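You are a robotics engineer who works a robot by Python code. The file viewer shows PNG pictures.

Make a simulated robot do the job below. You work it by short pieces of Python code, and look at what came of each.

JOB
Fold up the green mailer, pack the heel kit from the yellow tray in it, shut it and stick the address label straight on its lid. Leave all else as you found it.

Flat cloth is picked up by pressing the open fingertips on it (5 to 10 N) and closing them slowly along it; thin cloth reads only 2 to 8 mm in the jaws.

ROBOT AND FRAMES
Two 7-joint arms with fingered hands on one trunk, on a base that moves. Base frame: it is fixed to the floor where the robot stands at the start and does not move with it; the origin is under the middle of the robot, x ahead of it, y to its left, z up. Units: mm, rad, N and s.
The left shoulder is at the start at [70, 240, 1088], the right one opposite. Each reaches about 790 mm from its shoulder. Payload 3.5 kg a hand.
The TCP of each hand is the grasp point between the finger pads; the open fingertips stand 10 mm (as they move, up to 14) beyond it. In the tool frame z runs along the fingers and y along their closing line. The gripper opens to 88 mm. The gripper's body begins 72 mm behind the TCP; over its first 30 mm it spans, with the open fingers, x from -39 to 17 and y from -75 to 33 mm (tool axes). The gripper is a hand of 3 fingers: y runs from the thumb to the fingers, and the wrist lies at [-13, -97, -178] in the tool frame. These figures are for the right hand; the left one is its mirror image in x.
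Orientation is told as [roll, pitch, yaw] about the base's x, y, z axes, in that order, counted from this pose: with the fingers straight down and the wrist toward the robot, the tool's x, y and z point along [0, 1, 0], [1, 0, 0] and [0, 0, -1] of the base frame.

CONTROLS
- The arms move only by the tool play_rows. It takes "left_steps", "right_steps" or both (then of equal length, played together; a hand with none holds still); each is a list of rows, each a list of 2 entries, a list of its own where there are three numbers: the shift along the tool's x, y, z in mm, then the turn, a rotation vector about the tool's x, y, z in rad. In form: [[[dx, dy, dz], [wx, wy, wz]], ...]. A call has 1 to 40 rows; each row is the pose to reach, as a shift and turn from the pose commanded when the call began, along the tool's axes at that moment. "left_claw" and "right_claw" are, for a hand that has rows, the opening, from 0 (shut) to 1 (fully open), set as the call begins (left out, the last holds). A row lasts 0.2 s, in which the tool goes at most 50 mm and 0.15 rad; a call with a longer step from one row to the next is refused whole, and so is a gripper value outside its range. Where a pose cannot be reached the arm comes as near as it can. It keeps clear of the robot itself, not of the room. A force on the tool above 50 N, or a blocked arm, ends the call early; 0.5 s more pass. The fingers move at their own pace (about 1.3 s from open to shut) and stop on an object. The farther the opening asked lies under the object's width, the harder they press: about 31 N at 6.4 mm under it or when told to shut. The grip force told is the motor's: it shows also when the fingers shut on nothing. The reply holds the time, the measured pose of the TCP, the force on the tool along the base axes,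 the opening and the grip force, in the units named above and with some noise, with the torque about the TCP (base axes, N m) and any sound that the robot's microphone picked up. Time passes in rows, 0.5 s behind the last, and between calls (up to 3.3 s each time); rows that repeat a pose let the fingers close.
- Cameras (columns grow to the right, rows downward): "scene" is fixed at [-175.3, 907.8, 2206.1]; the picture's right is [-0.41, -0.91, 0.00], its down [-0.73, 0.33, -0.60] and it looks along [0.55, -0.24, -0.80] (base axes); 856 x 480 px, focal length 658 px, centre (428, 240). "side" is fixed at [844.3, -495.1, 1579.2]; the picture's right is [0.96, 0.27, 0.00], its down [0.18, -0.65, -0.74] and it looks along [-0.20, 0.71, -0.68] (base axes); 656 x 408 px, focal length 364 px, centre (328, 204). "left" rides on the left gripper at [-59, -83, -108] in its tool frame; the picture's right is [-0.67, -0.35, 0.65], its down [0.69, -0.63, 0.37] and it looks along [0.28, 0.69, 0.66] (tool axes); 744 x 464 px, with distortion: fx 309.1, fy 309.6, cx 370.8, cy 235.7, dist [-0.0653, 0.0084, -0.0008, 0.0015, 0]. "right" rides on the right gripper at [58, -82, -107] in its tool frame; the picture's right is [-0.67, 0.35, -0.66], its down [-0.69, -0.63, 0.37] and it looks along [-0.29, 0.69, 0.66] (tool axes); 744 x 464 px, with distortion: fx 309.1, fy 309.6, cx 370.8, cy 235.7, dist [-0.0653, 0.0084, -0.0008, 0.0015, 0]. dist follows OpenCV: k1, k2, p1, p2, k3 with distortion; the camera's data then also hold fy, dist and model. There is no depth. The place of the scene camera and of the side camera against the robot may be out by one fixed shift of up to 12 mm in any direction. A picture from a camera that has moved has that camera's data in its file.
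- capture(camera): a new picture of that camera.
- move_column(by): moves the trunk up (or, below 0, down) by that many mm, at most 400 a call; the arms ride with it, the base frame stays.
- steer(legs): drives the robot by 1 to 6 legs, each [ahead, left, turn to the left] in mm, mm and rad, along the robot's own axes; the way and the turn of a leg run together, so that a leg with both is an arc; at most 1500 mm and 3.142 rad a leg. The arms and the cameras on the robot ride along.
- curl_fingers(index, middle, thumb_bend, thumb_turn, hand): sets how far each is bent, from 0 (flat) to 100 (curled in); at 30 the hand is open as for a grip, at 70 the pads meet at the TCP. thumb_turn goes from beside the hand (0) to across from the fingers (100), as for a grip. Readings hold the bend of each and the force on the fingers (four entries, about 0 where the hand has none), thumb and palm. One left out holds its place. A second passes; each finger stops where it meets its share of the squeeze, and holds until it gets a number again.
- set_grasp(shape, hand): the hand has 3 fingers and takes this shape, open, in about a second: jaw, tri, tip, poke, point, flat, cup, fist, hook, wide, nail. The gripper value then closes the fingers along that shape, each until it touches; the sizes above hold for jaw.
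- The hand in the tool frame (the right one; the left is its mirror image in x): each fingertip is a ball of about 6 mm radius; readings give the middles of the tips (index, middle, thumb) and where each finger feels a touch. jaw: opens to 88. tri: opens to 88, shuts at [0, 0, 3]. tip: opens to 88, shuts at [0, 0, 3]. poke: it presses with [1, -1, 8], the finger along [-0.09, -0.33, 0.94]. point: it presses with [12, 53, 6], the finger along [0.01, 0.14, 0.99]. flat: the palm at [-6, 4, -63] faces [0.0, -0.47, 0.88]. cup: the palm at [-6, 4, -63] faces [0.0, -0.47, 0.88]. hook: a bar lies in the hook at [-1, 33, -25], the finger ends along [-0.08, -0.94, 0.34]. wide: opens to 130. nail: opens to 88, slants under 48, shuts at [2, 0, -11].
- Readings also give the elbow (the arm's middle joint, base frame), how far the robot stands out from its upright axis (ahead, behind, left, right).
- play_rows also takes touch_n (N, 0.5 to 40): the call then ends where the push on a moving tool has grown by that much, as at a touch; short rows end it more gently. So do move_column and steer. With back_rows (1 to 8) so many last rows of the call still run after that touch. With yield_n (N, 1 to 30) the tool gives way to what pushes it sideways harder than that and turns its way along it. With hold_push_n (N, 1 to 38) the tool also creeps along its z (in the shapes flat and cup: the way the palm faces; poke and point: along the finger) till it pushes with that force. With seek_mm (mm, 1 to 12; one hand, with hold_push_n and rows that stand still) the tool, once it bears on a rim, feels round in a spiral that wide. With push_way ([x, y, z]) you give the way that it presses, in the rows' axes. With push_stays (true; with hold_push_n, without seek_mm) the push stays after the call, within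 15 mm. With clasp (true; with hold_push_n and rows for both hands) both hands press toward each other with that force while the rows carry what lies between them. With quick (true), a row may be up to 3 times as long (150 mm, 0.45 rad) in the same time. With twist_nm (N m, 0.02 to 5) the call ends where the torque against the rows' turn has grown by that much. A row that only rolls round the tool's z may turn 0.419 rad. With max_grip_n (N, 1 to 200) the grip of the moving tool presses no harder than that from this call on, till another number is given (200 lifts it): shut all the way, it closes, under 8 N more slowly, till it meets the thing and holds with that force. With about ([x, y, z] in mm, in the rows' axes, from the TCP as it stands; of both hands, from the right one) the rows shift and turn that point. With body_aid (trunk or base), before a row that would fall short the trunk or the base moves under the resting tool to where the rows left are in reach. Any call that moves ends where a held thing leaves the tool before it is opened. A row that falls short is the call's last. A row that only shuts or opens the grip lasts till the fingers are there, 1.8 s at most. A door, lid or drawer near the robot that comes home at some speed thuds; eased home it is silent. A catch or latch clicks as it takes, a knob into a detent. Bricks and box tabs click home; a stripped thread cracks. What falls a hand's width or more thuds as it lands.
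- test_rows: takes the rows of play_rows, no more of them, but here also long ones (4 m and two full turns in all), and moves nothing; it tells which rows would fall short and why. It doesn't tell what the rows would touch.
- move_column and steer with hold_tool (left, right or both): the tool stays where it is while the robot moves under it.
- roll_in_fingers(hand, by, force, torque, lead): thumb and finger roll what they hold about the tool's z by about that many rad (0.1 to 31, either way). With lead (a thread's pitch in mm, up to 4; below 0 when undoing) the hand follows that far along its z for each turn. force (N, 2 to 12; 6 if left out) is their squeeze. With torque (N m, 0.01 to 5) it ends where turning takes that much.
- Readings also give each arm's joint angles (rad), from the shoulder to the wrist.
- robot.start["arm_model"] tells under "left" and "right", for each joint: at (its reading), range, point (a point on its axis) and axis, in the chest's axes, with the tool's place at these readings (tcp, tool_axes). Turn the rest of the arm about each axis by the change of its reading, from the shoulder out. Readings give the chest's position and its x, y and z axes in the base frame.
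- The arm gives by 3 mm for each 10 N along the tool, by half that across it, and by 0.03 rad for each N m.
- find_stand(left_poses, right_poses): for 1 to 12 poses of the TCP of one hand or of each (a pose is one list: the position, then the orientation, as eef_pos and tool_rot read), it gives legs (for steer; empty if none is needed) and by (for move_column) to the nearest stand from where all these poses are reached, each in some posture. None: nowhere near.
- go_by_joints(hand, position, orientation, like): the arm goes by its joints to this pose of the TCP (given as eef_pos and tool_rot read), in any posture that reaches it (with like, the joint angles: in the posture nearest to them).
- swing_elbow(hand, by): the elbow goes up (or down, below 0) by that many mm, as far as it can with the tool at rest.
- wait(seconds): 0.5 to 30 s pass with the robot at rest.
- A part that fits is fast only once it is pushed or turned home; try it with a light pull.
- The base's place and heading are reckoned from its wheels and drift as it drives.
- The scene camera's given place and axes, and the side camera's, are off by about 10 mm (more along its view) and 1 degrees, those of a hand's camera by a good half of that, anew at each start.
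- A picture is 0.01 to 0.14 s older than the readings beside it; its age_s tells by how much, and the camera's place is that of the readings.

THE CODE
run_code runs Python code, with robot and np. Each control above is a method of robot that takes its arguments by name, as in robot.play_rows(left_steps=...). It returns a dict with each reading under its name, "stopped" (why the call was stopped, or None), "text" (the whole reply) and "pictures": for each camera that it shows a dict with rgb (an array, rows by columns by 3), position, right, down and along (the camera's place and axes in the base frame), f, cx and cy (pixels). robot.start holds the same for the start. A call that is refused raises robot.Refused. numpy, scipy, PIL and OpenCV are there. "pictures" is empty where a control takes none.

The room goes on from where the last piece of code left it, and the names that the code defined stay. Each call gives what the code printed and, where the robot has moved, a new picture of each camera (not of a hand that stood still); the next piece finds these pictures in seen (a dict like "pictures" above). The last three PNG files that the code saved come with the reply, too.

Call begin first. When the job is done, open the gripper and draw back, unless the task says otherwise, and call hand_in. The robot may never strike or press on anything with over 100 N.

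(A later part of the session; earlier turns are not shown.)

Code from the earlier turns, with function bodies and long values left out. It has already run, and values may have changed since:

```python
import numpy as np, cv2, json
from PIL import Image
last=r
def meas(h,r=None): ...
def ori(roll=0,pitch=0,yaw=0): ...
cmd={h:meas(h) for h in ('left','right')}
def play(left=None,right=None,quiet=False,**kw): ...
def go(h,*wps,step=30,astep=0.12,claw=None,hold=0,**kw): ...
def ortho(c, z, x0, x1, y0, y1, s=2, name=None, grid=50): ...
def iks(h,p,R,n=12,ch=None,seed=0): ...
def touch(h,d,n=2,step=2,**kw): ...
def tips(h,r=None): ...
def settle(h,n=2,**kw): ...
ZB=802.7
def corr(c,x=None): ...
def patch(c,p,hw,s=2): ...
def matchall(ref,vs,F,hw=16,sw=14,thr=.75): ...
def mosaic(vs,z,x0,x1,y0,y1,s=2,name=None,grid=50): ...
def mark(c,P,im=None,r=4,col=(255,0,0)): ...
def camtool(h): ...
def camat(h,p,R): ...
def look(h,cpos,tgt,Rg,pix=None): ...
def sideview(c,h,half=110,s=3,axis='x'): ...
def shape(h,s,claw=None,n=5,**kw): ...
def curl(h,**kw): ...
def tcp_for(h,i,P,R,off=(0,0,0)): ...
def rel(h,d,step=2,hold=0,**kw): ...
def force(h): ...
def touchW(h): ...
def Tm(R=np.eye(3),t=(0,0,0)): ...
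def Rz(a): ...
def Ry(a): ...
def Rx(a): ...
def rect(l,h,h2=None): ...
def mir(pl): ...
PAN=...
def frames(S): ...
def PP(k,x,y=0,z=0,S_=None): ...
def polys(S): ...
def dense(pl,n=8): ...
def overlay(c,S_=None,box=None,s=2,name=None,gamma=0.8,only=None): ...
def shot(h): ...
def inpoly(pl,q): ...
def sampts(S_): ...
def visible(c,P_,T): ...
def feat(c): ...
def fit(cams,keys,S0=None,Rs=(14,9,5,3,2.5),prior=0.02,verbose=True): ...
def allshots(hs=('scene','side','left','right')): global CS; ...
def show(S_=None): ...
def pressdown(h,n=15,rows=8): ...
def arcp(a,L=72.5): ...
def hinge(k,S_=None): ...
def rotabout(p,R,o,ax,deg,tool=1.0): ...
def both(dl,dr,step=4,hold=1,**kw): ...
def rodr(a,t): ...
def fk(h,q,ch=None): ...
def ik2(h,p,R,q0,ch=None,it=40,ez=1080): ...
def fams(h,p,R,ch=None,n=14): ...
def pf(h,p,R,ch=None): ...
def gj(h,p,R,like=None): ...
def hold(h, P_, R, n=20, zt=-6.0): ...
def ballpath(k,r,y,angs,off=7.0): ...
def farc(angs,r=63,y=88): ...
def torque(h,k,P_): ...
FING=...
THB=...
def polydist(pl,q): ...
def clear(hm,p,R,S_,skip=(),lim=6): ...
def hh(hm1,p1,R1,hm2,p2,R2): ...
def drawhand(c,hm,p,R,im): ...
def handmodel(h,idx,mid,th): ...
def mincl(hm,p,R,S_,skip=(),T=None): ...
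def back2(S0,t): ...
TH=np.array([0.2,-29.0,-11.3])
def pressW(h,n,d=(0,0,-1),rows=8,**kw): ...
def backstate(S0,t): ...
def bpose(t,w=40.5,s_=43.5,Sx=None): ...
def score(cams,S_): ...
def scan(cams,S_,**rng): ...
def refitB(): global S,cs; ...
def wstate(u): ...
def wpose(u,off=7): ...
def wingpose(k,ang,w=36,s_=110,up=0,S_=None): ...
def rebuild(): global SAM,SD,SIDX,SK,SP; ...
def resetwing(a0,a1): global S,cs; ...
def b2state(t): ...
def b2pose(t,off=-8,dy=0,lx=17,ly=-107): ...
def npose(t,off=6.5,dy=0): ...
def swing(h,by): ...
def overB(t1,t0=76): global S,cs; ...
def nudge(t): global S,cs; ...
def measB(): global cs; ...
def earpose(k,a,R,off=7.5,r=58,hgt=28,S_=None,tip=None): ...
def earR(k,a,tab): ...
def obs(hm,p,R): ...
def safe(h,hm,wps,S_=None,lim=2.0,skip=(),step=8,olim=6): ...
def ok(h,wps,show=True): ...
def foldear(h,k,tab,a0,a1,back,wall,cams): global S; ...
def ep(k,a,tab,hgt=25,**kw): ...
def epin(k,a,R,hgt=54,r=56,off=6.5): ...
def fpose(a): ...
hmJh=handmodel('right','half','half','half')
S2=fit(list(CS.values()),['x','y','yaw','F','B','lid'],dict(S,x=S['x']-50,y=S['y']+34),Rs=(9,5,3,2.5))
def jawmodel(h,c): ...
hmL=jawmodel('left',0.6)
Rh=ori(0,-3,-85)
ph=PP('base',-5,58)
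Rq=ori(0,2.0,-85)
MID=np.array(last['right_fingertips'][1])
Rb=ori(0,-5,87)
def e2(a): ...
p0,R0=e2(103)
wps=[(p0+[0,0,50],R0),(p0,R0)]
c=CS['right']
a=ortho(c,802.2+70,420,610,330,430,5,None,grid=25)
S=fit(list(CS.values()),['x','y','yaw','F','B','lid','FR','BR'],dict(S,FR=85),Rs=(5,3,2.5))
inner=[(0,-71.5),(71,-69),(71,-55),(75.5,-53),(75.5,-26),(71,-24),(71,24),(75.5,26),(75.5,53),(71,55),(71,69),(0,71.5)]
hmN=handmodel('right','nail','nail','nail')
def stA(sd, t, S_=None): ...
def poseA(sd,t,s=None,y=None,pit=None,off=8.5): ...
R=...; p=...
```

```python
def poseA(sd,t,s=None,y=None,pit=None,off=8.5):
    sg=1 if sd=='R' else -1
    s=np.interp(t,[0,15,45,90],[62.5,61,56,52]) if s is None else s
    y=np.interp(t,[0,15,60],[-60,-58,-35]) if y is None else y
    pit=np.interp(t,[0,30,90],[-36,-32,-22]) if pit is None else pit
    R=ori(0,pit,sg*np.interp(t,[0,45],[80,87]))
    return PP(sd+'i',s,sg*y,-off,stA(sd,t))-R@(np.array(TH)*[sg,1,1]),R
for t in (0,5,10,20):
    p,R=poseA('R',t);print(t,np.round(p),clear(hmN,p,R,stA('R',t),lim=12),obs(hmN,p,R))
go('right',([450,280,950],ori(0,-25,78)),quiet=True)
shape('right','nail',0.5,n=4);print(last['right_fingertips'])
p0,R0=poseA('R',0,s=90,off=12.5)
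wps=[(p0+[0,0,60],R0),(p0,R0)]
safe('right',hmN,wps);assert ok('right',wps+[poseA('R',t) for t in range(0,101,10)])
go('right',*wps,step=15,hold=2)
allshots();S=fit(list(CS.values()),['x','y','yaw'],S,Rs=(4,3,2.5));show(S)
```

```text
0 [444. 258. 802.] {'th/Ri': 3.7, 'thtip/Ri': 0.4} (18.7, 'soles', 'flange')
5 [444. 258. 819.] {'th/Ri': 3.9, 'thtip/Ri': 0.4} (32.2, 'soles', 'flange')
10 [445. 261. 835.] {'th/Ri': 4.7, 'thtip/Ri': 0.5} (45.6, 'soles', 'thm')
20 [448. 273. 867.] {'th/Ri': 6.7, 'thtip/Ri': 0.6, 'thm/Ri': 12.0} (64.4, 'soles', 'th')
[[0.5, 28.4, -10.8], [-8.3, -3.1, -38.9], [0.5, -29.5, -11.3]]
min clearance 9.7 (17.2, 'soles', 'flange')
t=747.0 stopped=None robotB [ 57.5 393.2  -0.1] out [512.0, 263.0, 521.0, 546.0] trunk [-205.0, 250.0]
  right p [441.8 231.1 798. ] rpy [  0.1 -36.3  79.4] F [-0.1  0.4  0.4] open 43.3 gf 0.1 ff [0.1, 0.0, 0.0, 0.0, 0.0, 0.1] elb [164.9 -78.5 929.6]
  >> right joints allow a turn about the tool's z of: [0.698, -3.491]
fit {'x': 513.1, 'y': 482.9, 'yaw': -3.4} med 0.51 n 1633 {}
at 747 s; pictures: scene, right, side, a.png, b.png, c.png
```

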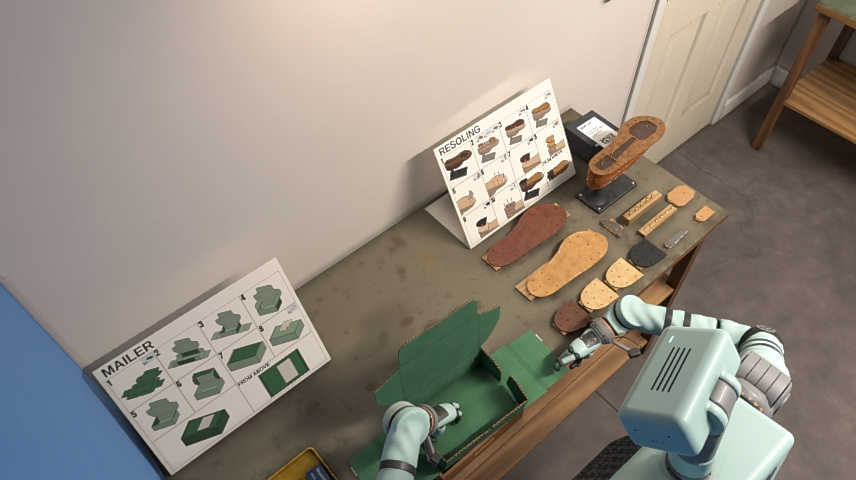

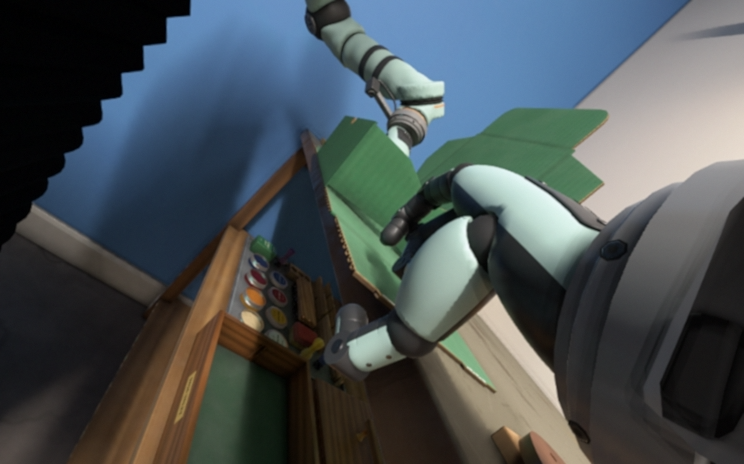

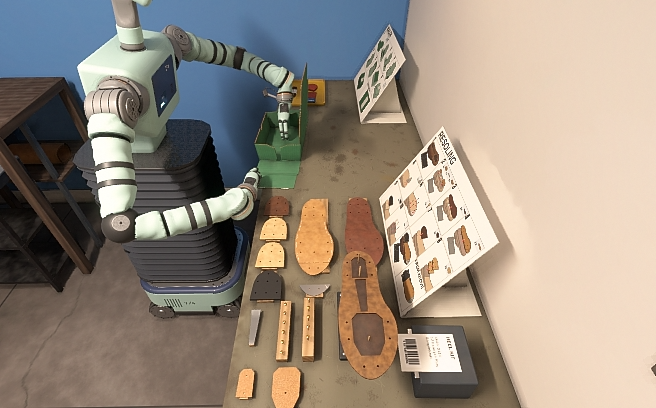

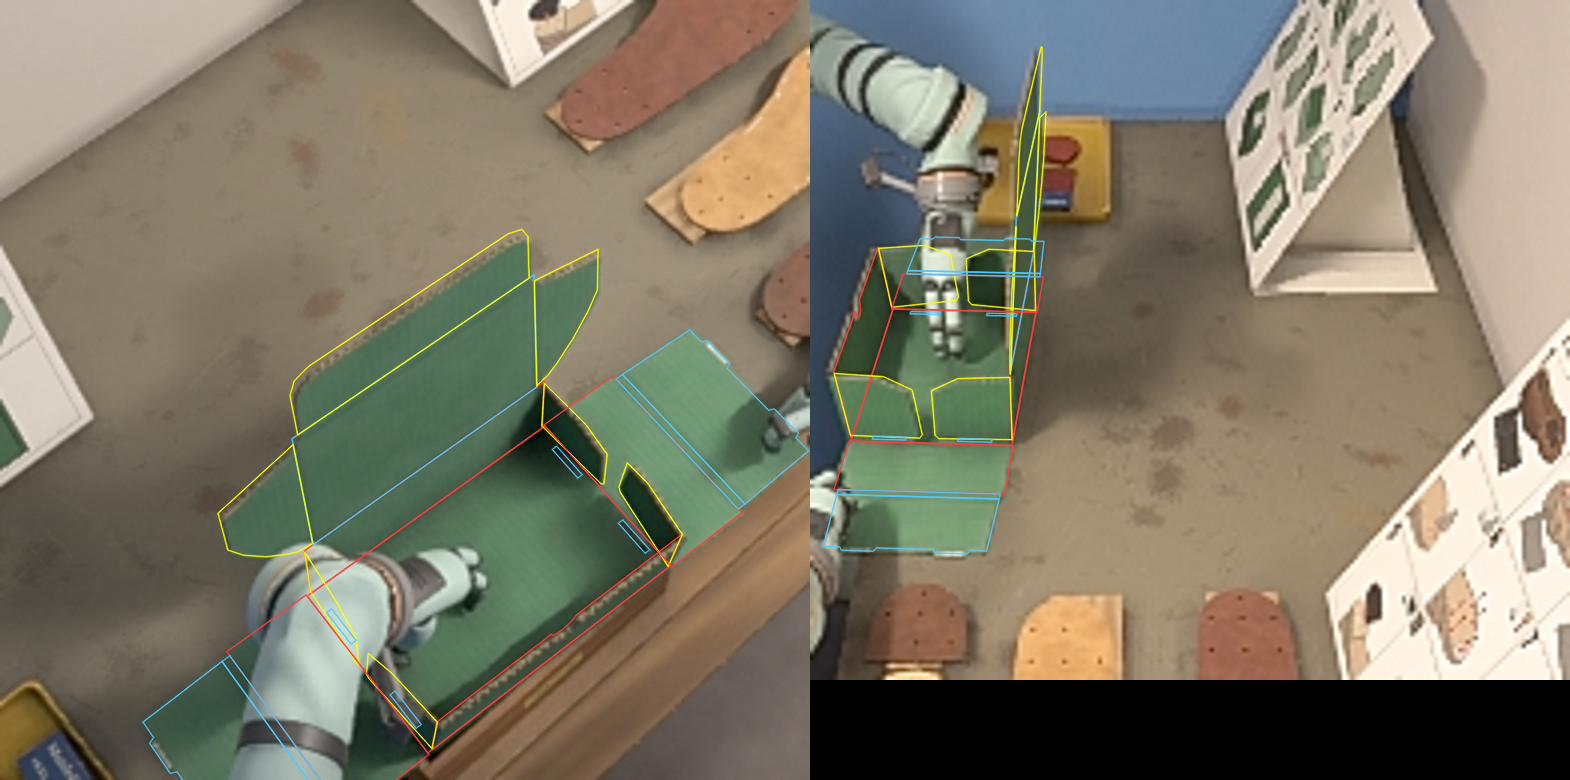

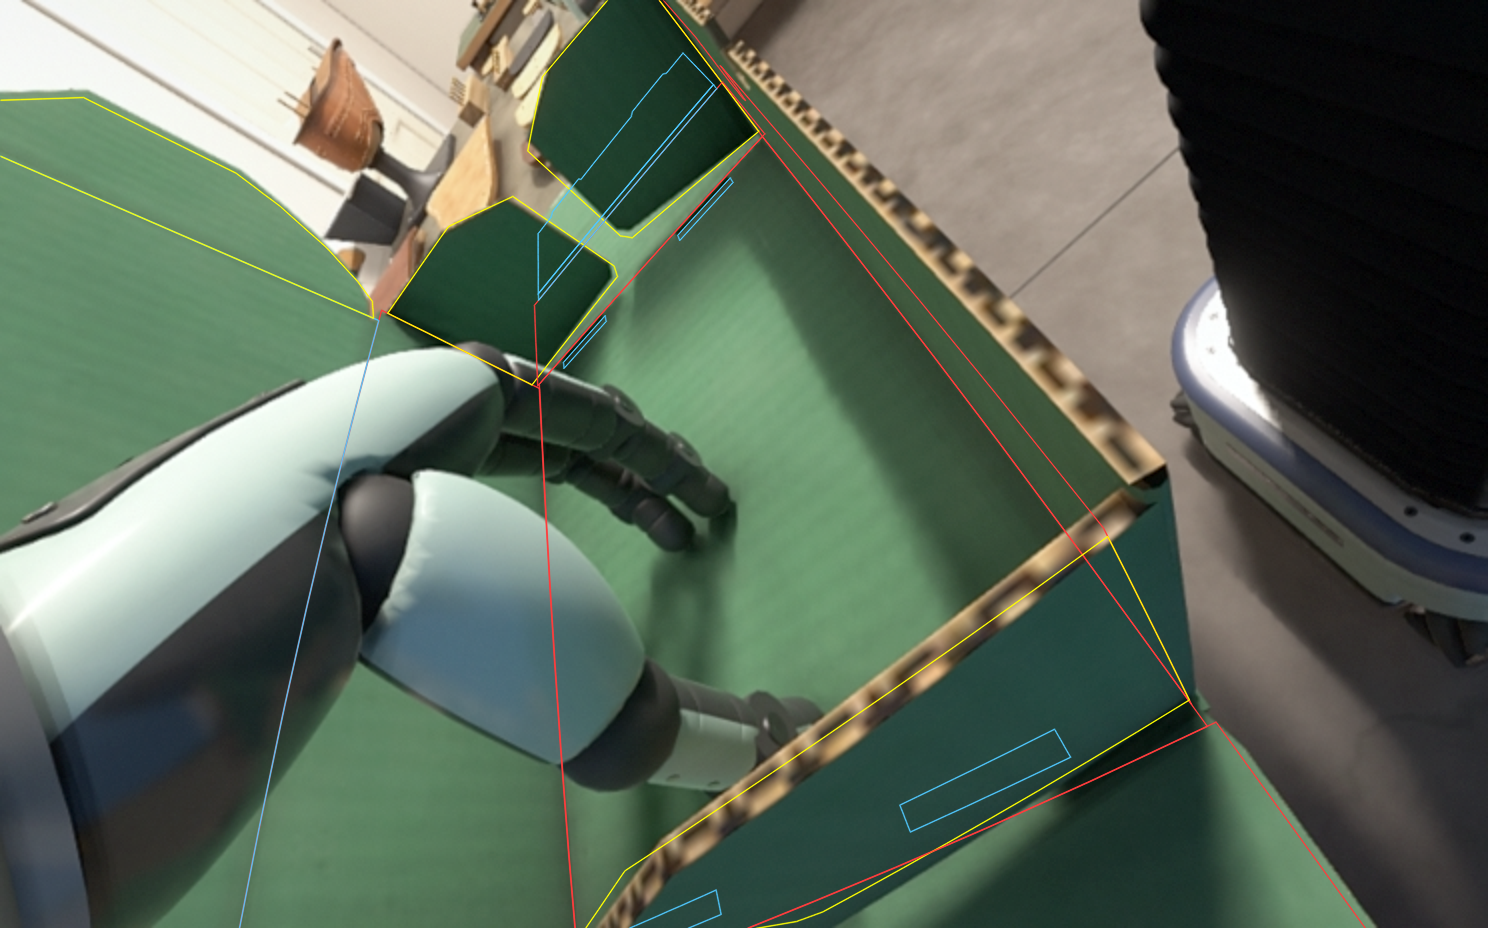

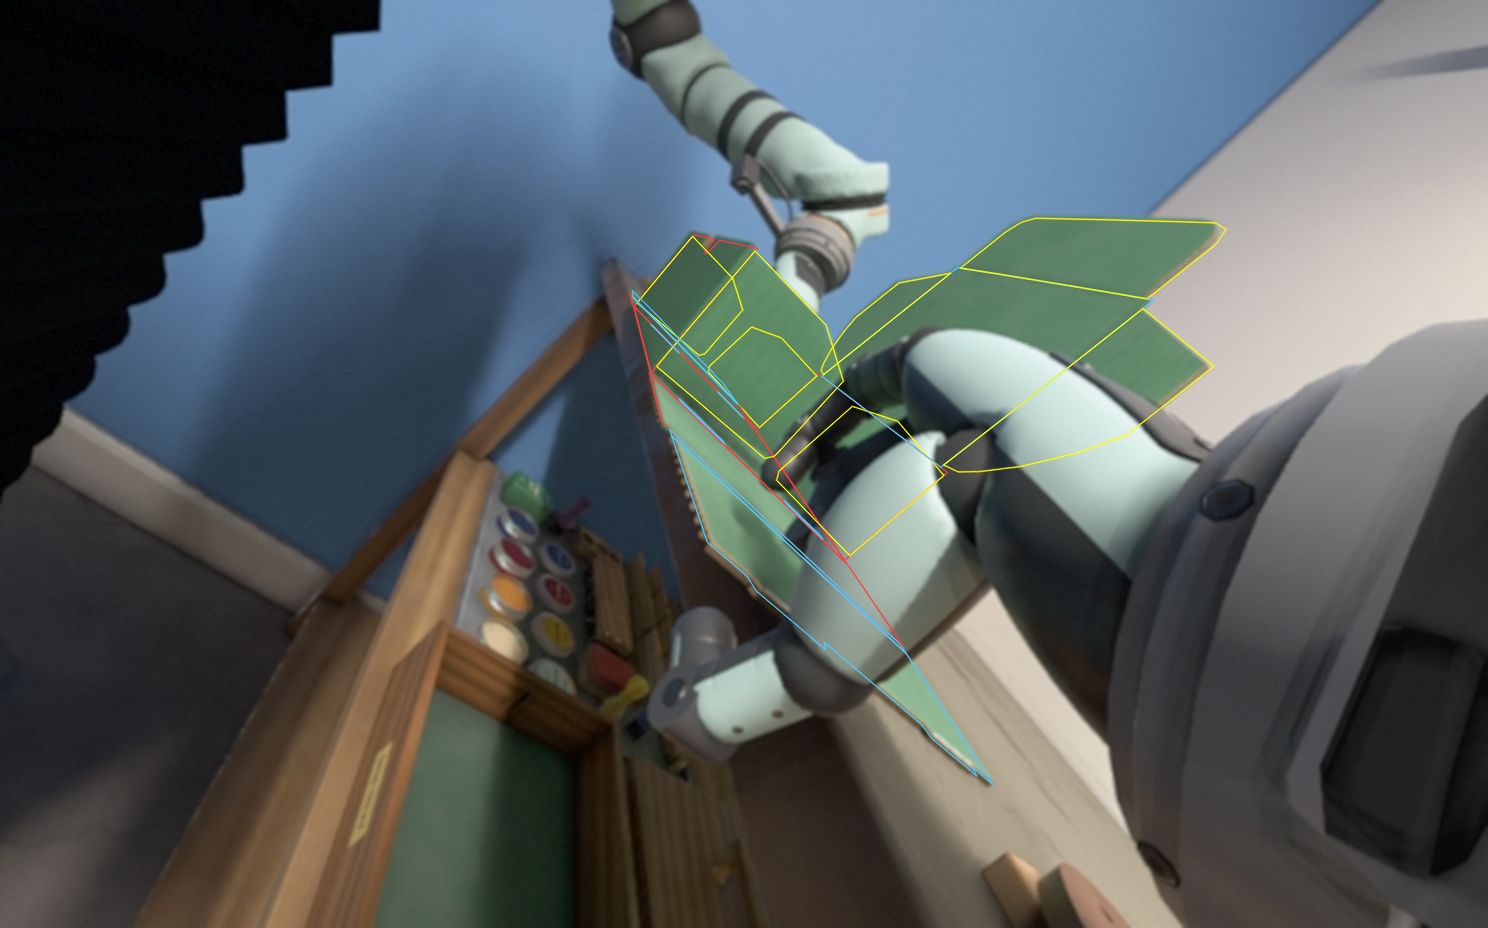

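```python
hmN=handmodel('right','nail','curl','nail');hmNL=handmodel('left','nail','curl','nail')
for t in (0,20,30,45,60,75,90):
    p,R=poseA('R',t);print(t,np.round(p),clear(hmN,p,R,stA('R',t),lim=9))
go('right',poseA('R',0,off=12.5),step=7,hold=1)
play(right=[poseA('R',t) for t in np.arange(0,25.1,2.5)]+[poseA('R',25)]*2)
print(touchW('right'))
allshots();S2=scan(list(CS.values()),stA('R',25),R=(10,40));S2=fit(list(CS.values()),['R','Rr','Ri'],S2,Rs=(7,5,3,2.5),prior=.1);show(S2)
```

```text
0 [443. 258. 802.] {'th/Ri': 3.6, 'thtip/Ri': 0.4}
20 [447. 273. 867.] {'th/Ri': 6.7, 'thtip/Ri': 0.6}
30 [453. 293. 893.] {'thtip/Ri': 0.8}
45 [461. 332. 919.] {'thtip/Ri': 1.0, 'midtip/Ri': 8.2}
60 [471. 364. 930.] {'thtip/Ri': 1.1, 'mid/Ri': 5.8, 'midtip/Ri': 5.7}
75 [473. 397. 933.] {'thtip/Ri': 1.2, 'mid/Ri': 4.0, 'midtip/Ri': 4.3}
90 [475. 430. 926.] {'thtip/Ri': 1.2, 'mid/Ri': 5.1, 'midtip/Ri': 5.4}
t=748.2 stopped=None robotB [ 57.5 393.2  -0.1] out [512.0, 263.0, 521.0, 540.0] trunk [-205.0, 250.0]
  right p [442.2 258.7 799.7] rpy [  0.2 -36.3  79.4] F [-0.3 -0.   0.1] open 43.3 gf 0.1 ff [0.0, 0.0, 0.1, 0.1, 0.0, 0.1] elb [178.2 -66.4 923.2]
  >> right joints allow a turn about the tool's z of: [0.524, -3.665]
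t=750.8 stopped=None robotB [ 57.5 393.2  -0.1] out [512.0, 263.0, 521.0, 557.0] trunk [-205.0, 250.0]
  right p [449.7 282.6 880.5] rpy [  0.1 -32.9  83.4] F [ 0.1  0.1 -0.5] open 43.9 gf 0.0 ff [0.1, 0.1, 0.0, 0.0, 1.2, 0.1] elb [228.5 -85.6 970.2]
  >> right joints allow a turn about the tool's z of: [0.349, -3.84]
[None, None, [445.6, 256.3, 878.5]]
scan {'R': 26.5}
fit {'R': 28.4, 'Rr': 5.8, 'Ri': 11.5} med 0.52 n 1598 {'R': 111, 'Rr': 72, 'Ri': 127}
at 751 s; pictures: scene, right, side, a.png, b.png, c.png
```

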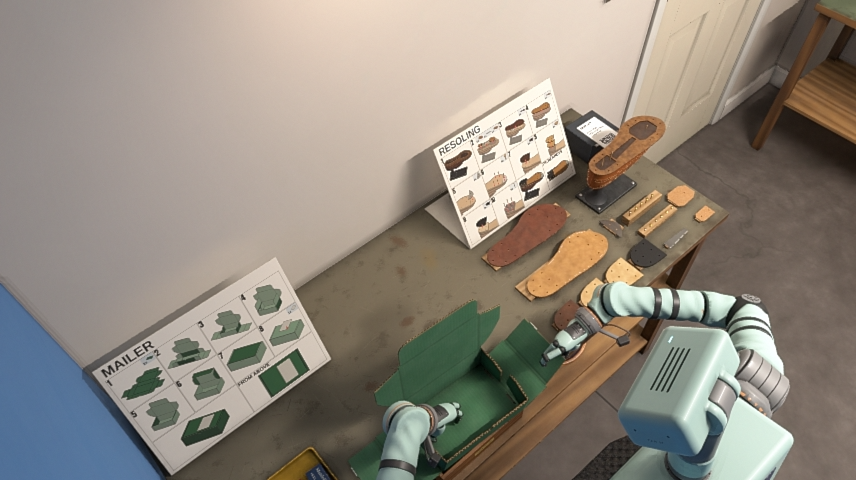

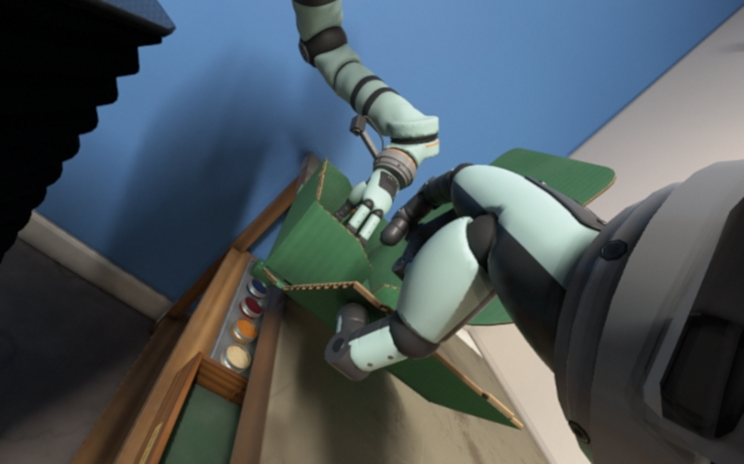

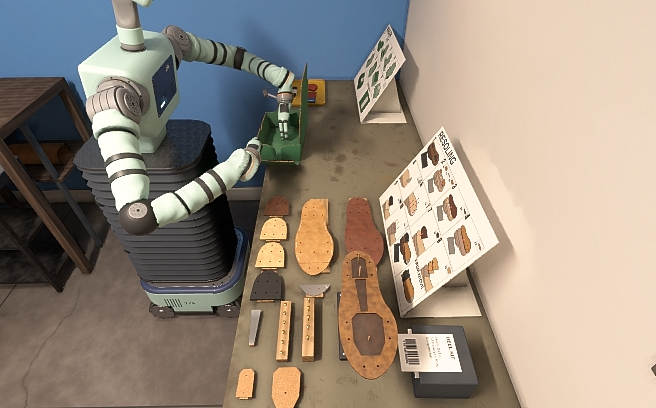

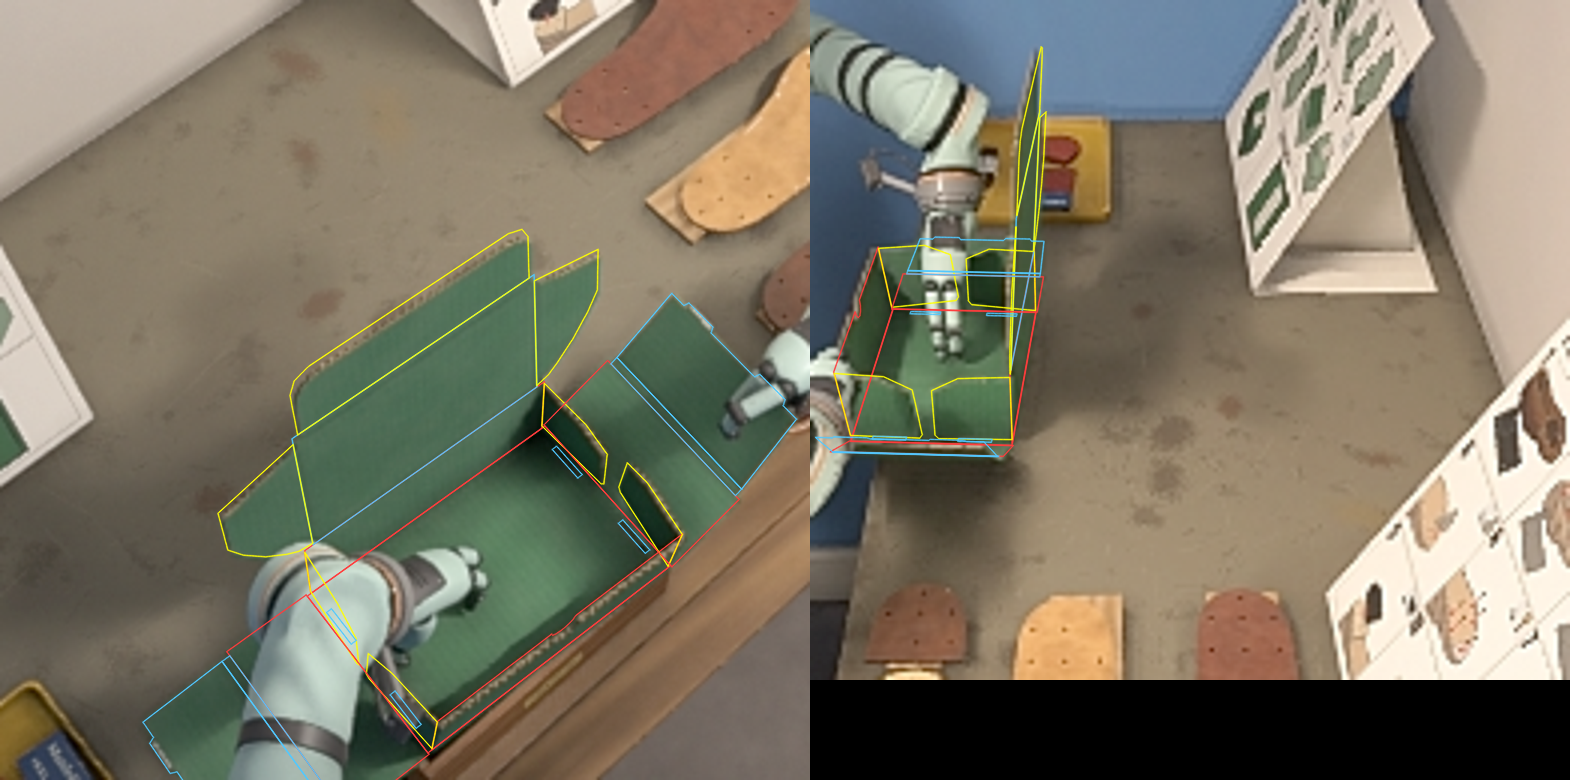

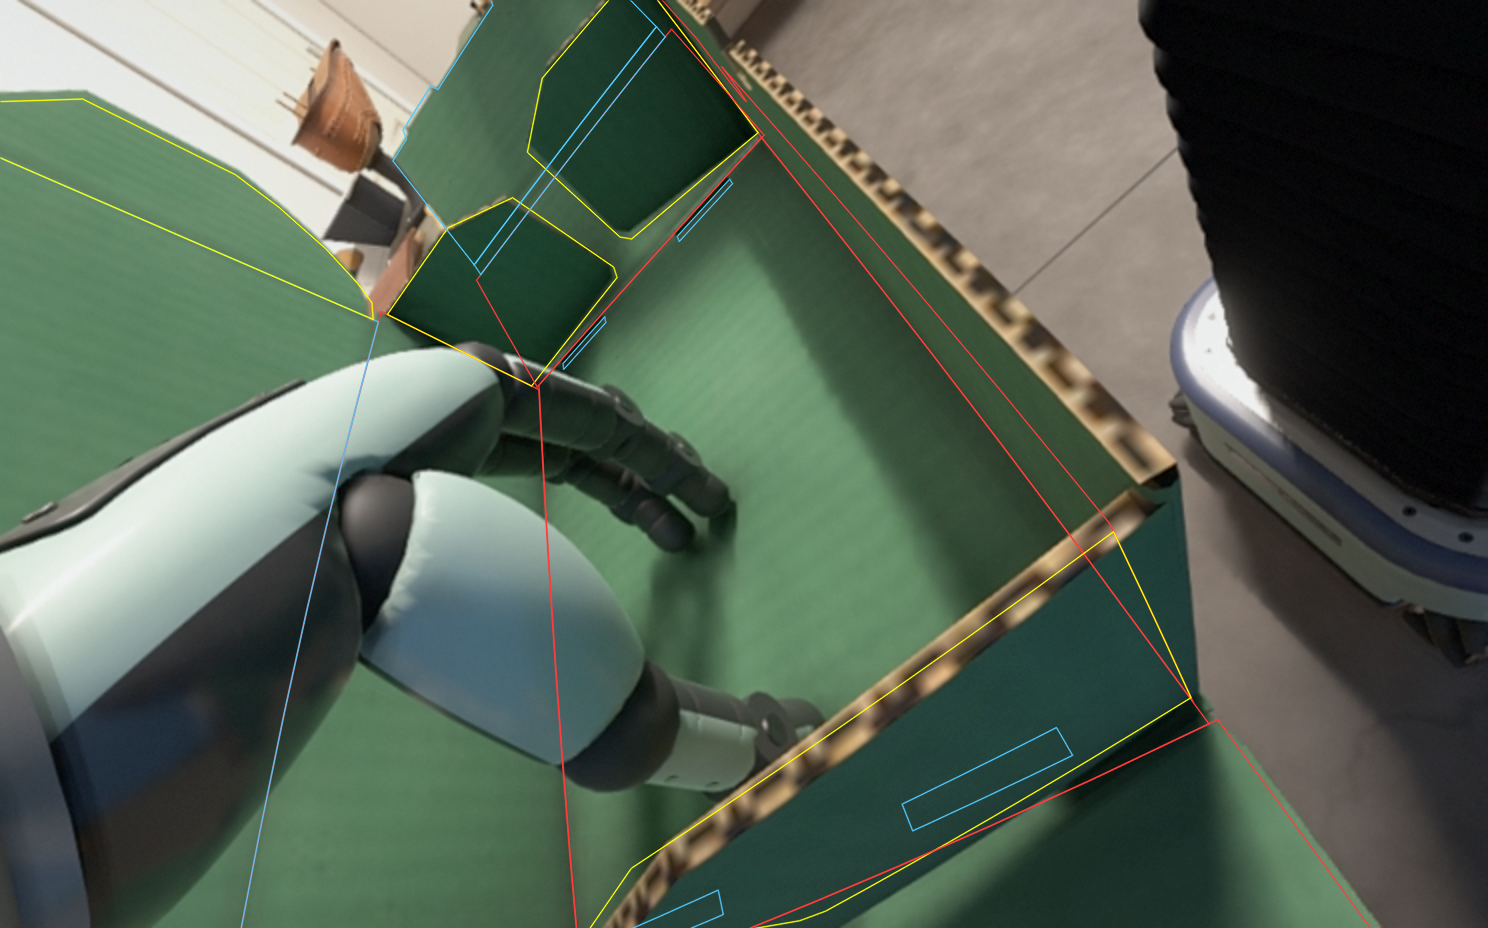

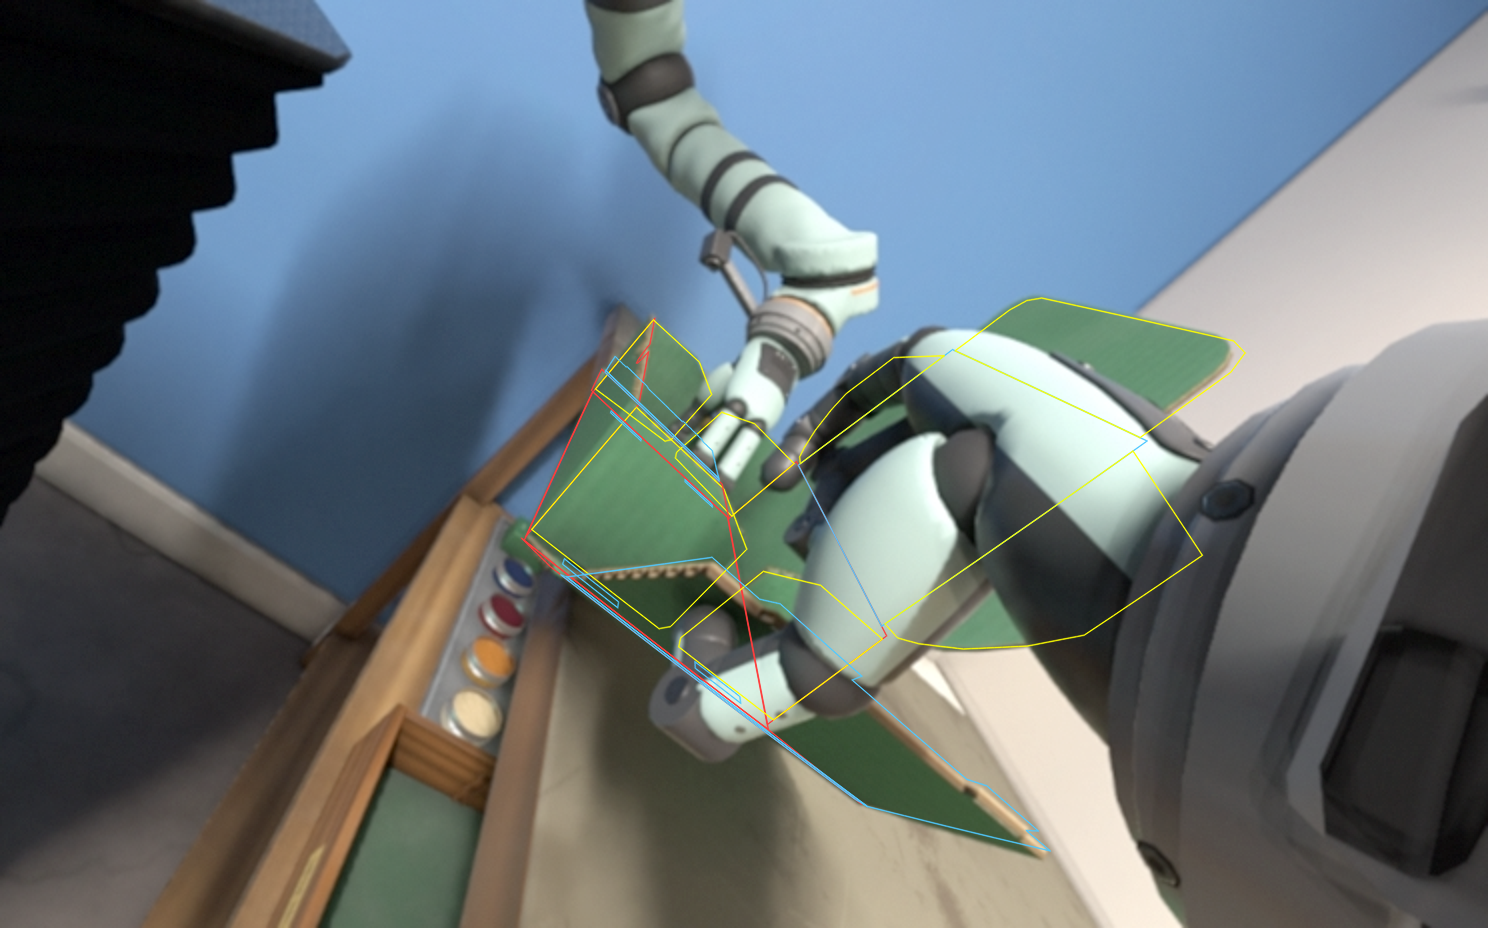

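```python
play(right=[poseA('R',t) for t in np.arange(27.5,57.6,2.5)]+[poseA('R',57.5)]*2)
print(touchW('right'))
allshots();S2=scan(list(CS.values()),stA('R',57.5),R=(45,75));S2=fit(list(CS.values()),['R','Rr','Ri','F','B','FR','BR'],S2,Rs=(7,5,3,2.5),prior=.1);show(S2)
```

```text
t=753.9 stopped=None robotB [ 57.5 393.2  -0.1] out [512.0, 263.0, 522.0, 512.0] trunk [-205.0, 250.0]
  right p [471.2 359.7 930.3] rpy [ -0.2 -27.8  87. ] F [-0.2 -1.9  0. ] open 44.1 gf 0.1 ff [0.0, 0.0, 0.0, 0.0, 0.8, 0.0] elb [316.  -48.7 998. ]
  >> right joints allow a turn about the tool's z of: [1.92, -4.189]
[None, None, [471.7, 336.0, 924.4]]
scan {'R': 52.5}
fit {'R': 52.8, 'Rr': -0.5, 'Ri': 50.4, 'F': 85.4, 'B': 88.4, 'FR': 83.1, 'BR': 85.1} med 0.5 n 1474 {'R': 135, 'Rr': 51, 'Ri': 80, 'F': 205, 'B': 167, 'FR': 60, 'BR': 70}
at 754 s; pictures: scene, right, side, a.png, b.png, c.png
```

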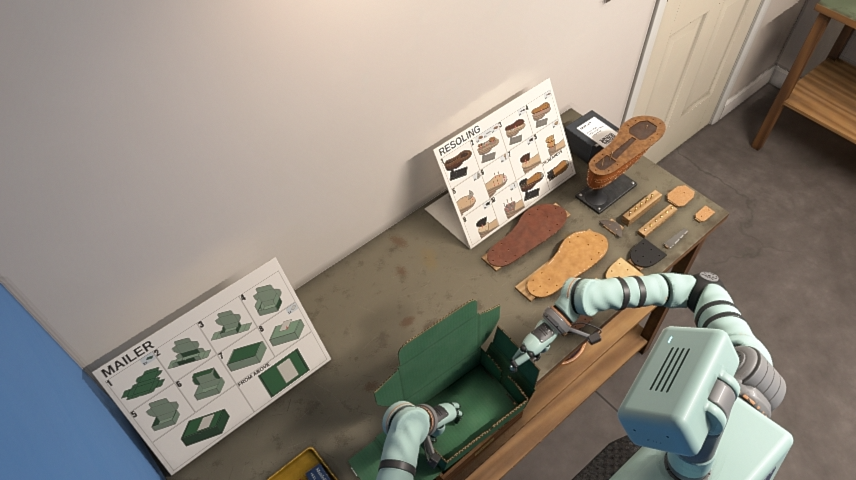

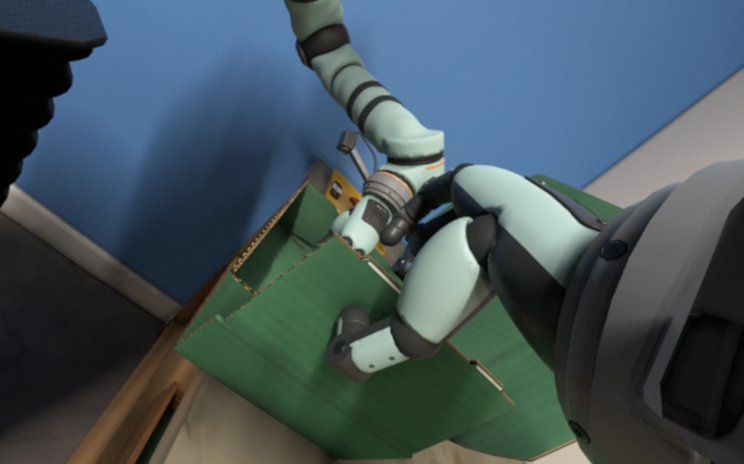

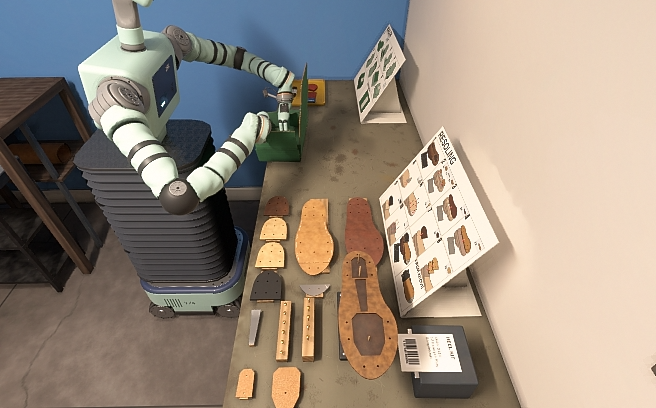

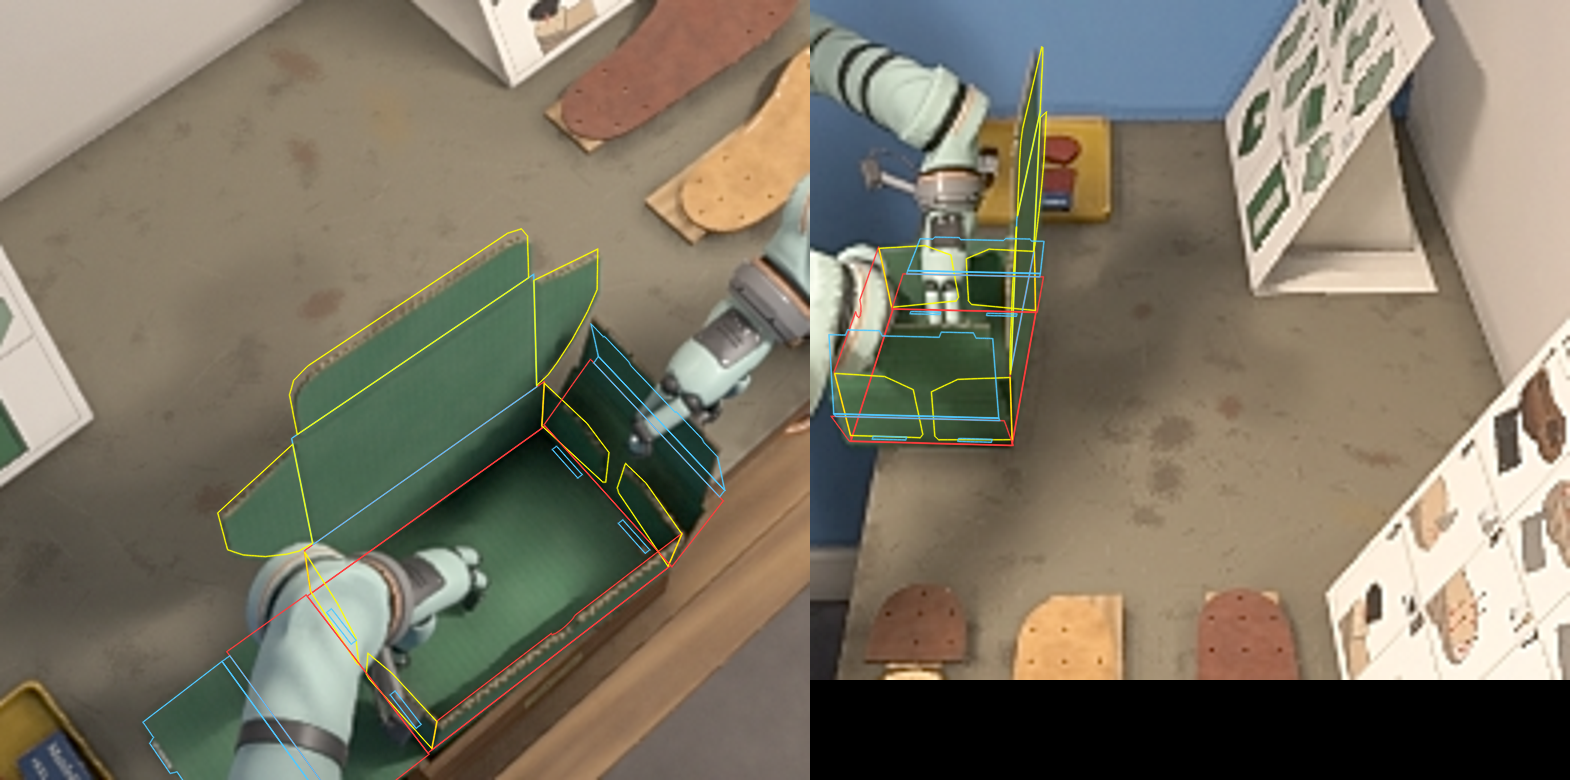

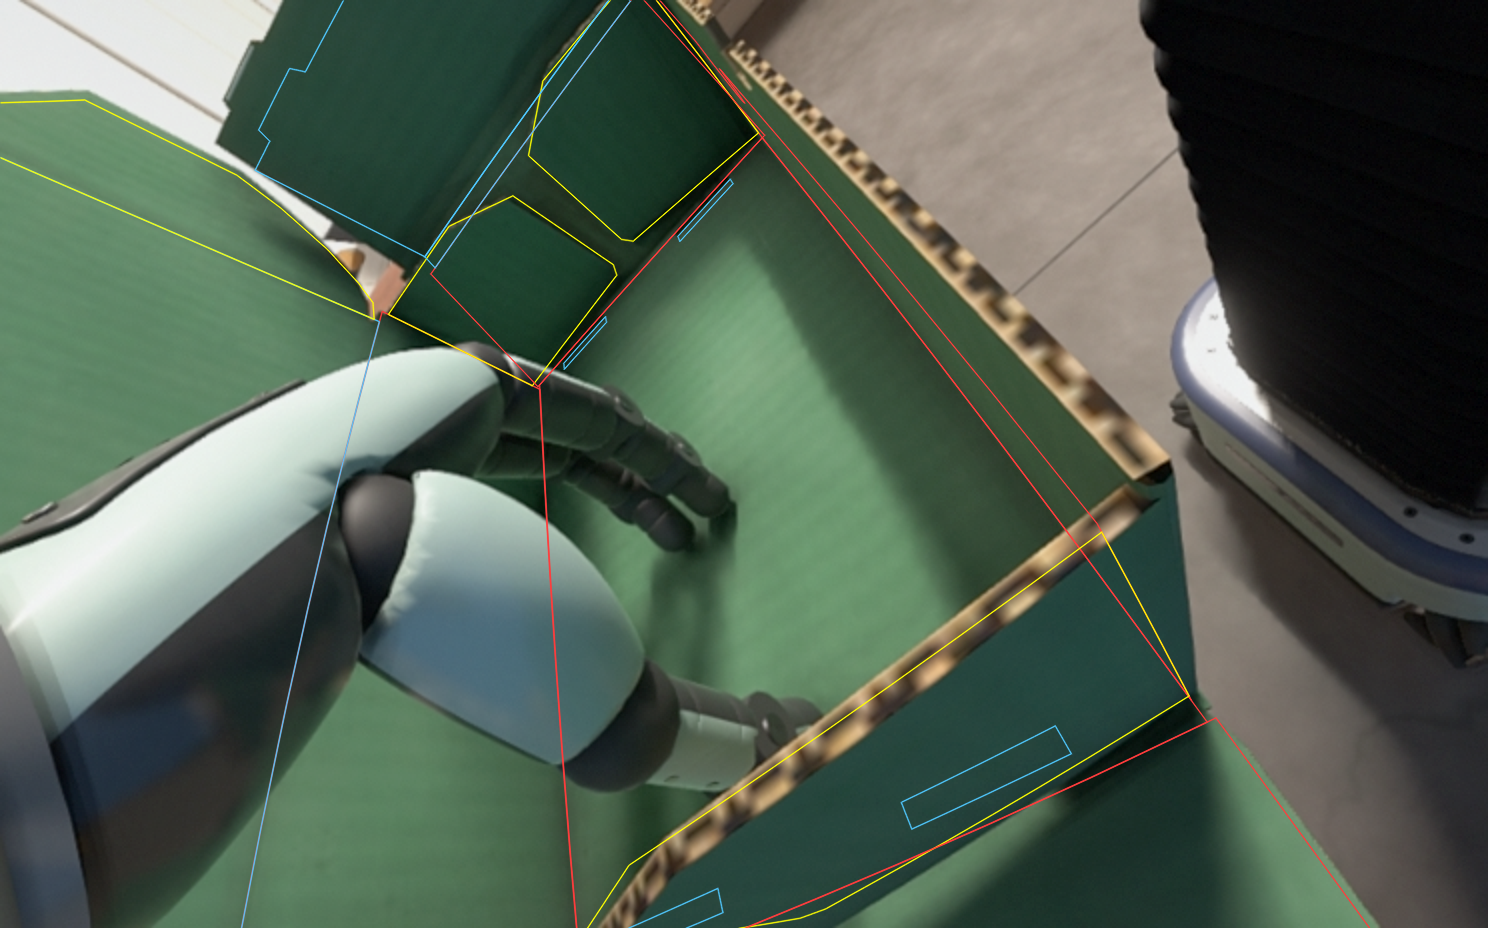

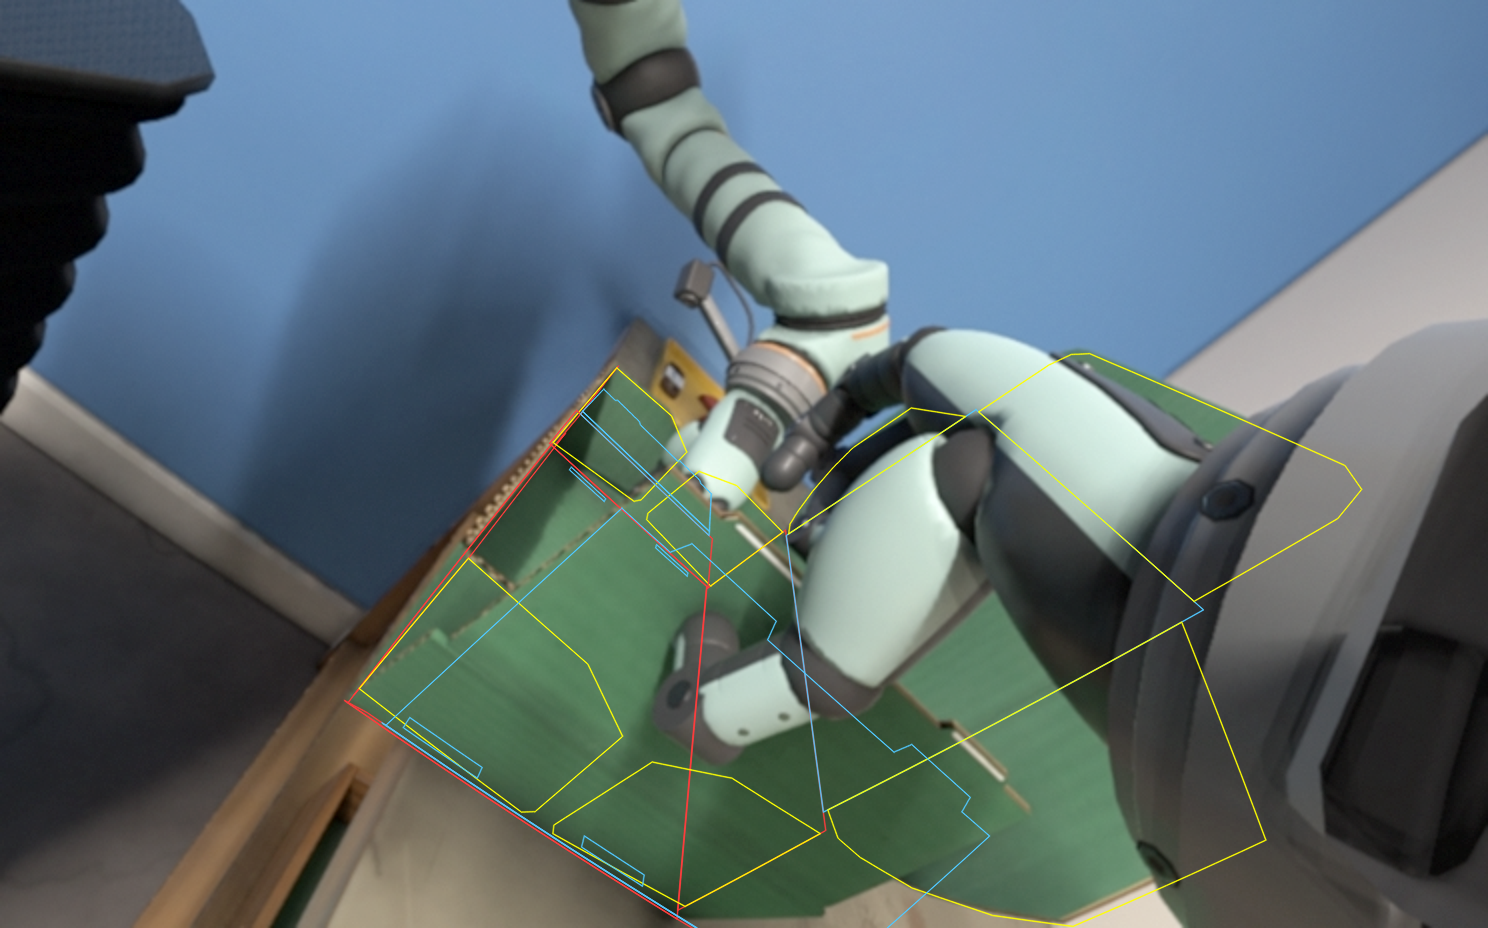

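```python
import time
def fitside(sd,cams,Rr_,Tr_,S_=None,extra=()):
    S_=dict(S_ or S);best=[]
    for a in np.arange(Rr_[0],Rr_[1]+.1,3):
        for psi in np.arange(Tr_[0],Tr_[1]+.1,3):
            t=psi-a
            if t<-5: continue
            Sx=dict(S_,**{sd:float(a),sd+'r':t/2,sd+'i':t/2});best.append((score(cams,Sx),a,t))
    best.sort(reverse=True);_,a,t=best[0];print([(round(float(b[0]),1),int(b[1]),int(b[2])) for b in best[:4]])
    return fit(cams,[sd,sd+'r',sd+'i',*extra],dict(S_,**{sd:float(a),sd+'r':t/2,sd+'i':t/2}),Rs=(4,3,2.5),prior=.3)
t0=time.time();S2=fitside('R',list(CS.values()),(55,82),(75,105));print(time.time()-t0)
overlay(CS['right'],S2,None,2,'c.png')
```

```text
[(906.0, 70, 14), (903.9, 70, 8), (901.4, 70, 17), (900.9, 70, 11)]
fit {'R': 69.4, 'Rr': 8.5, 'Ri': 8.4} med 0.54 n 1562 {'R': 168, 'Rr': 81, 'Ri': 130}
2.7662036418914795
at 754 s; pictures: c.png
```

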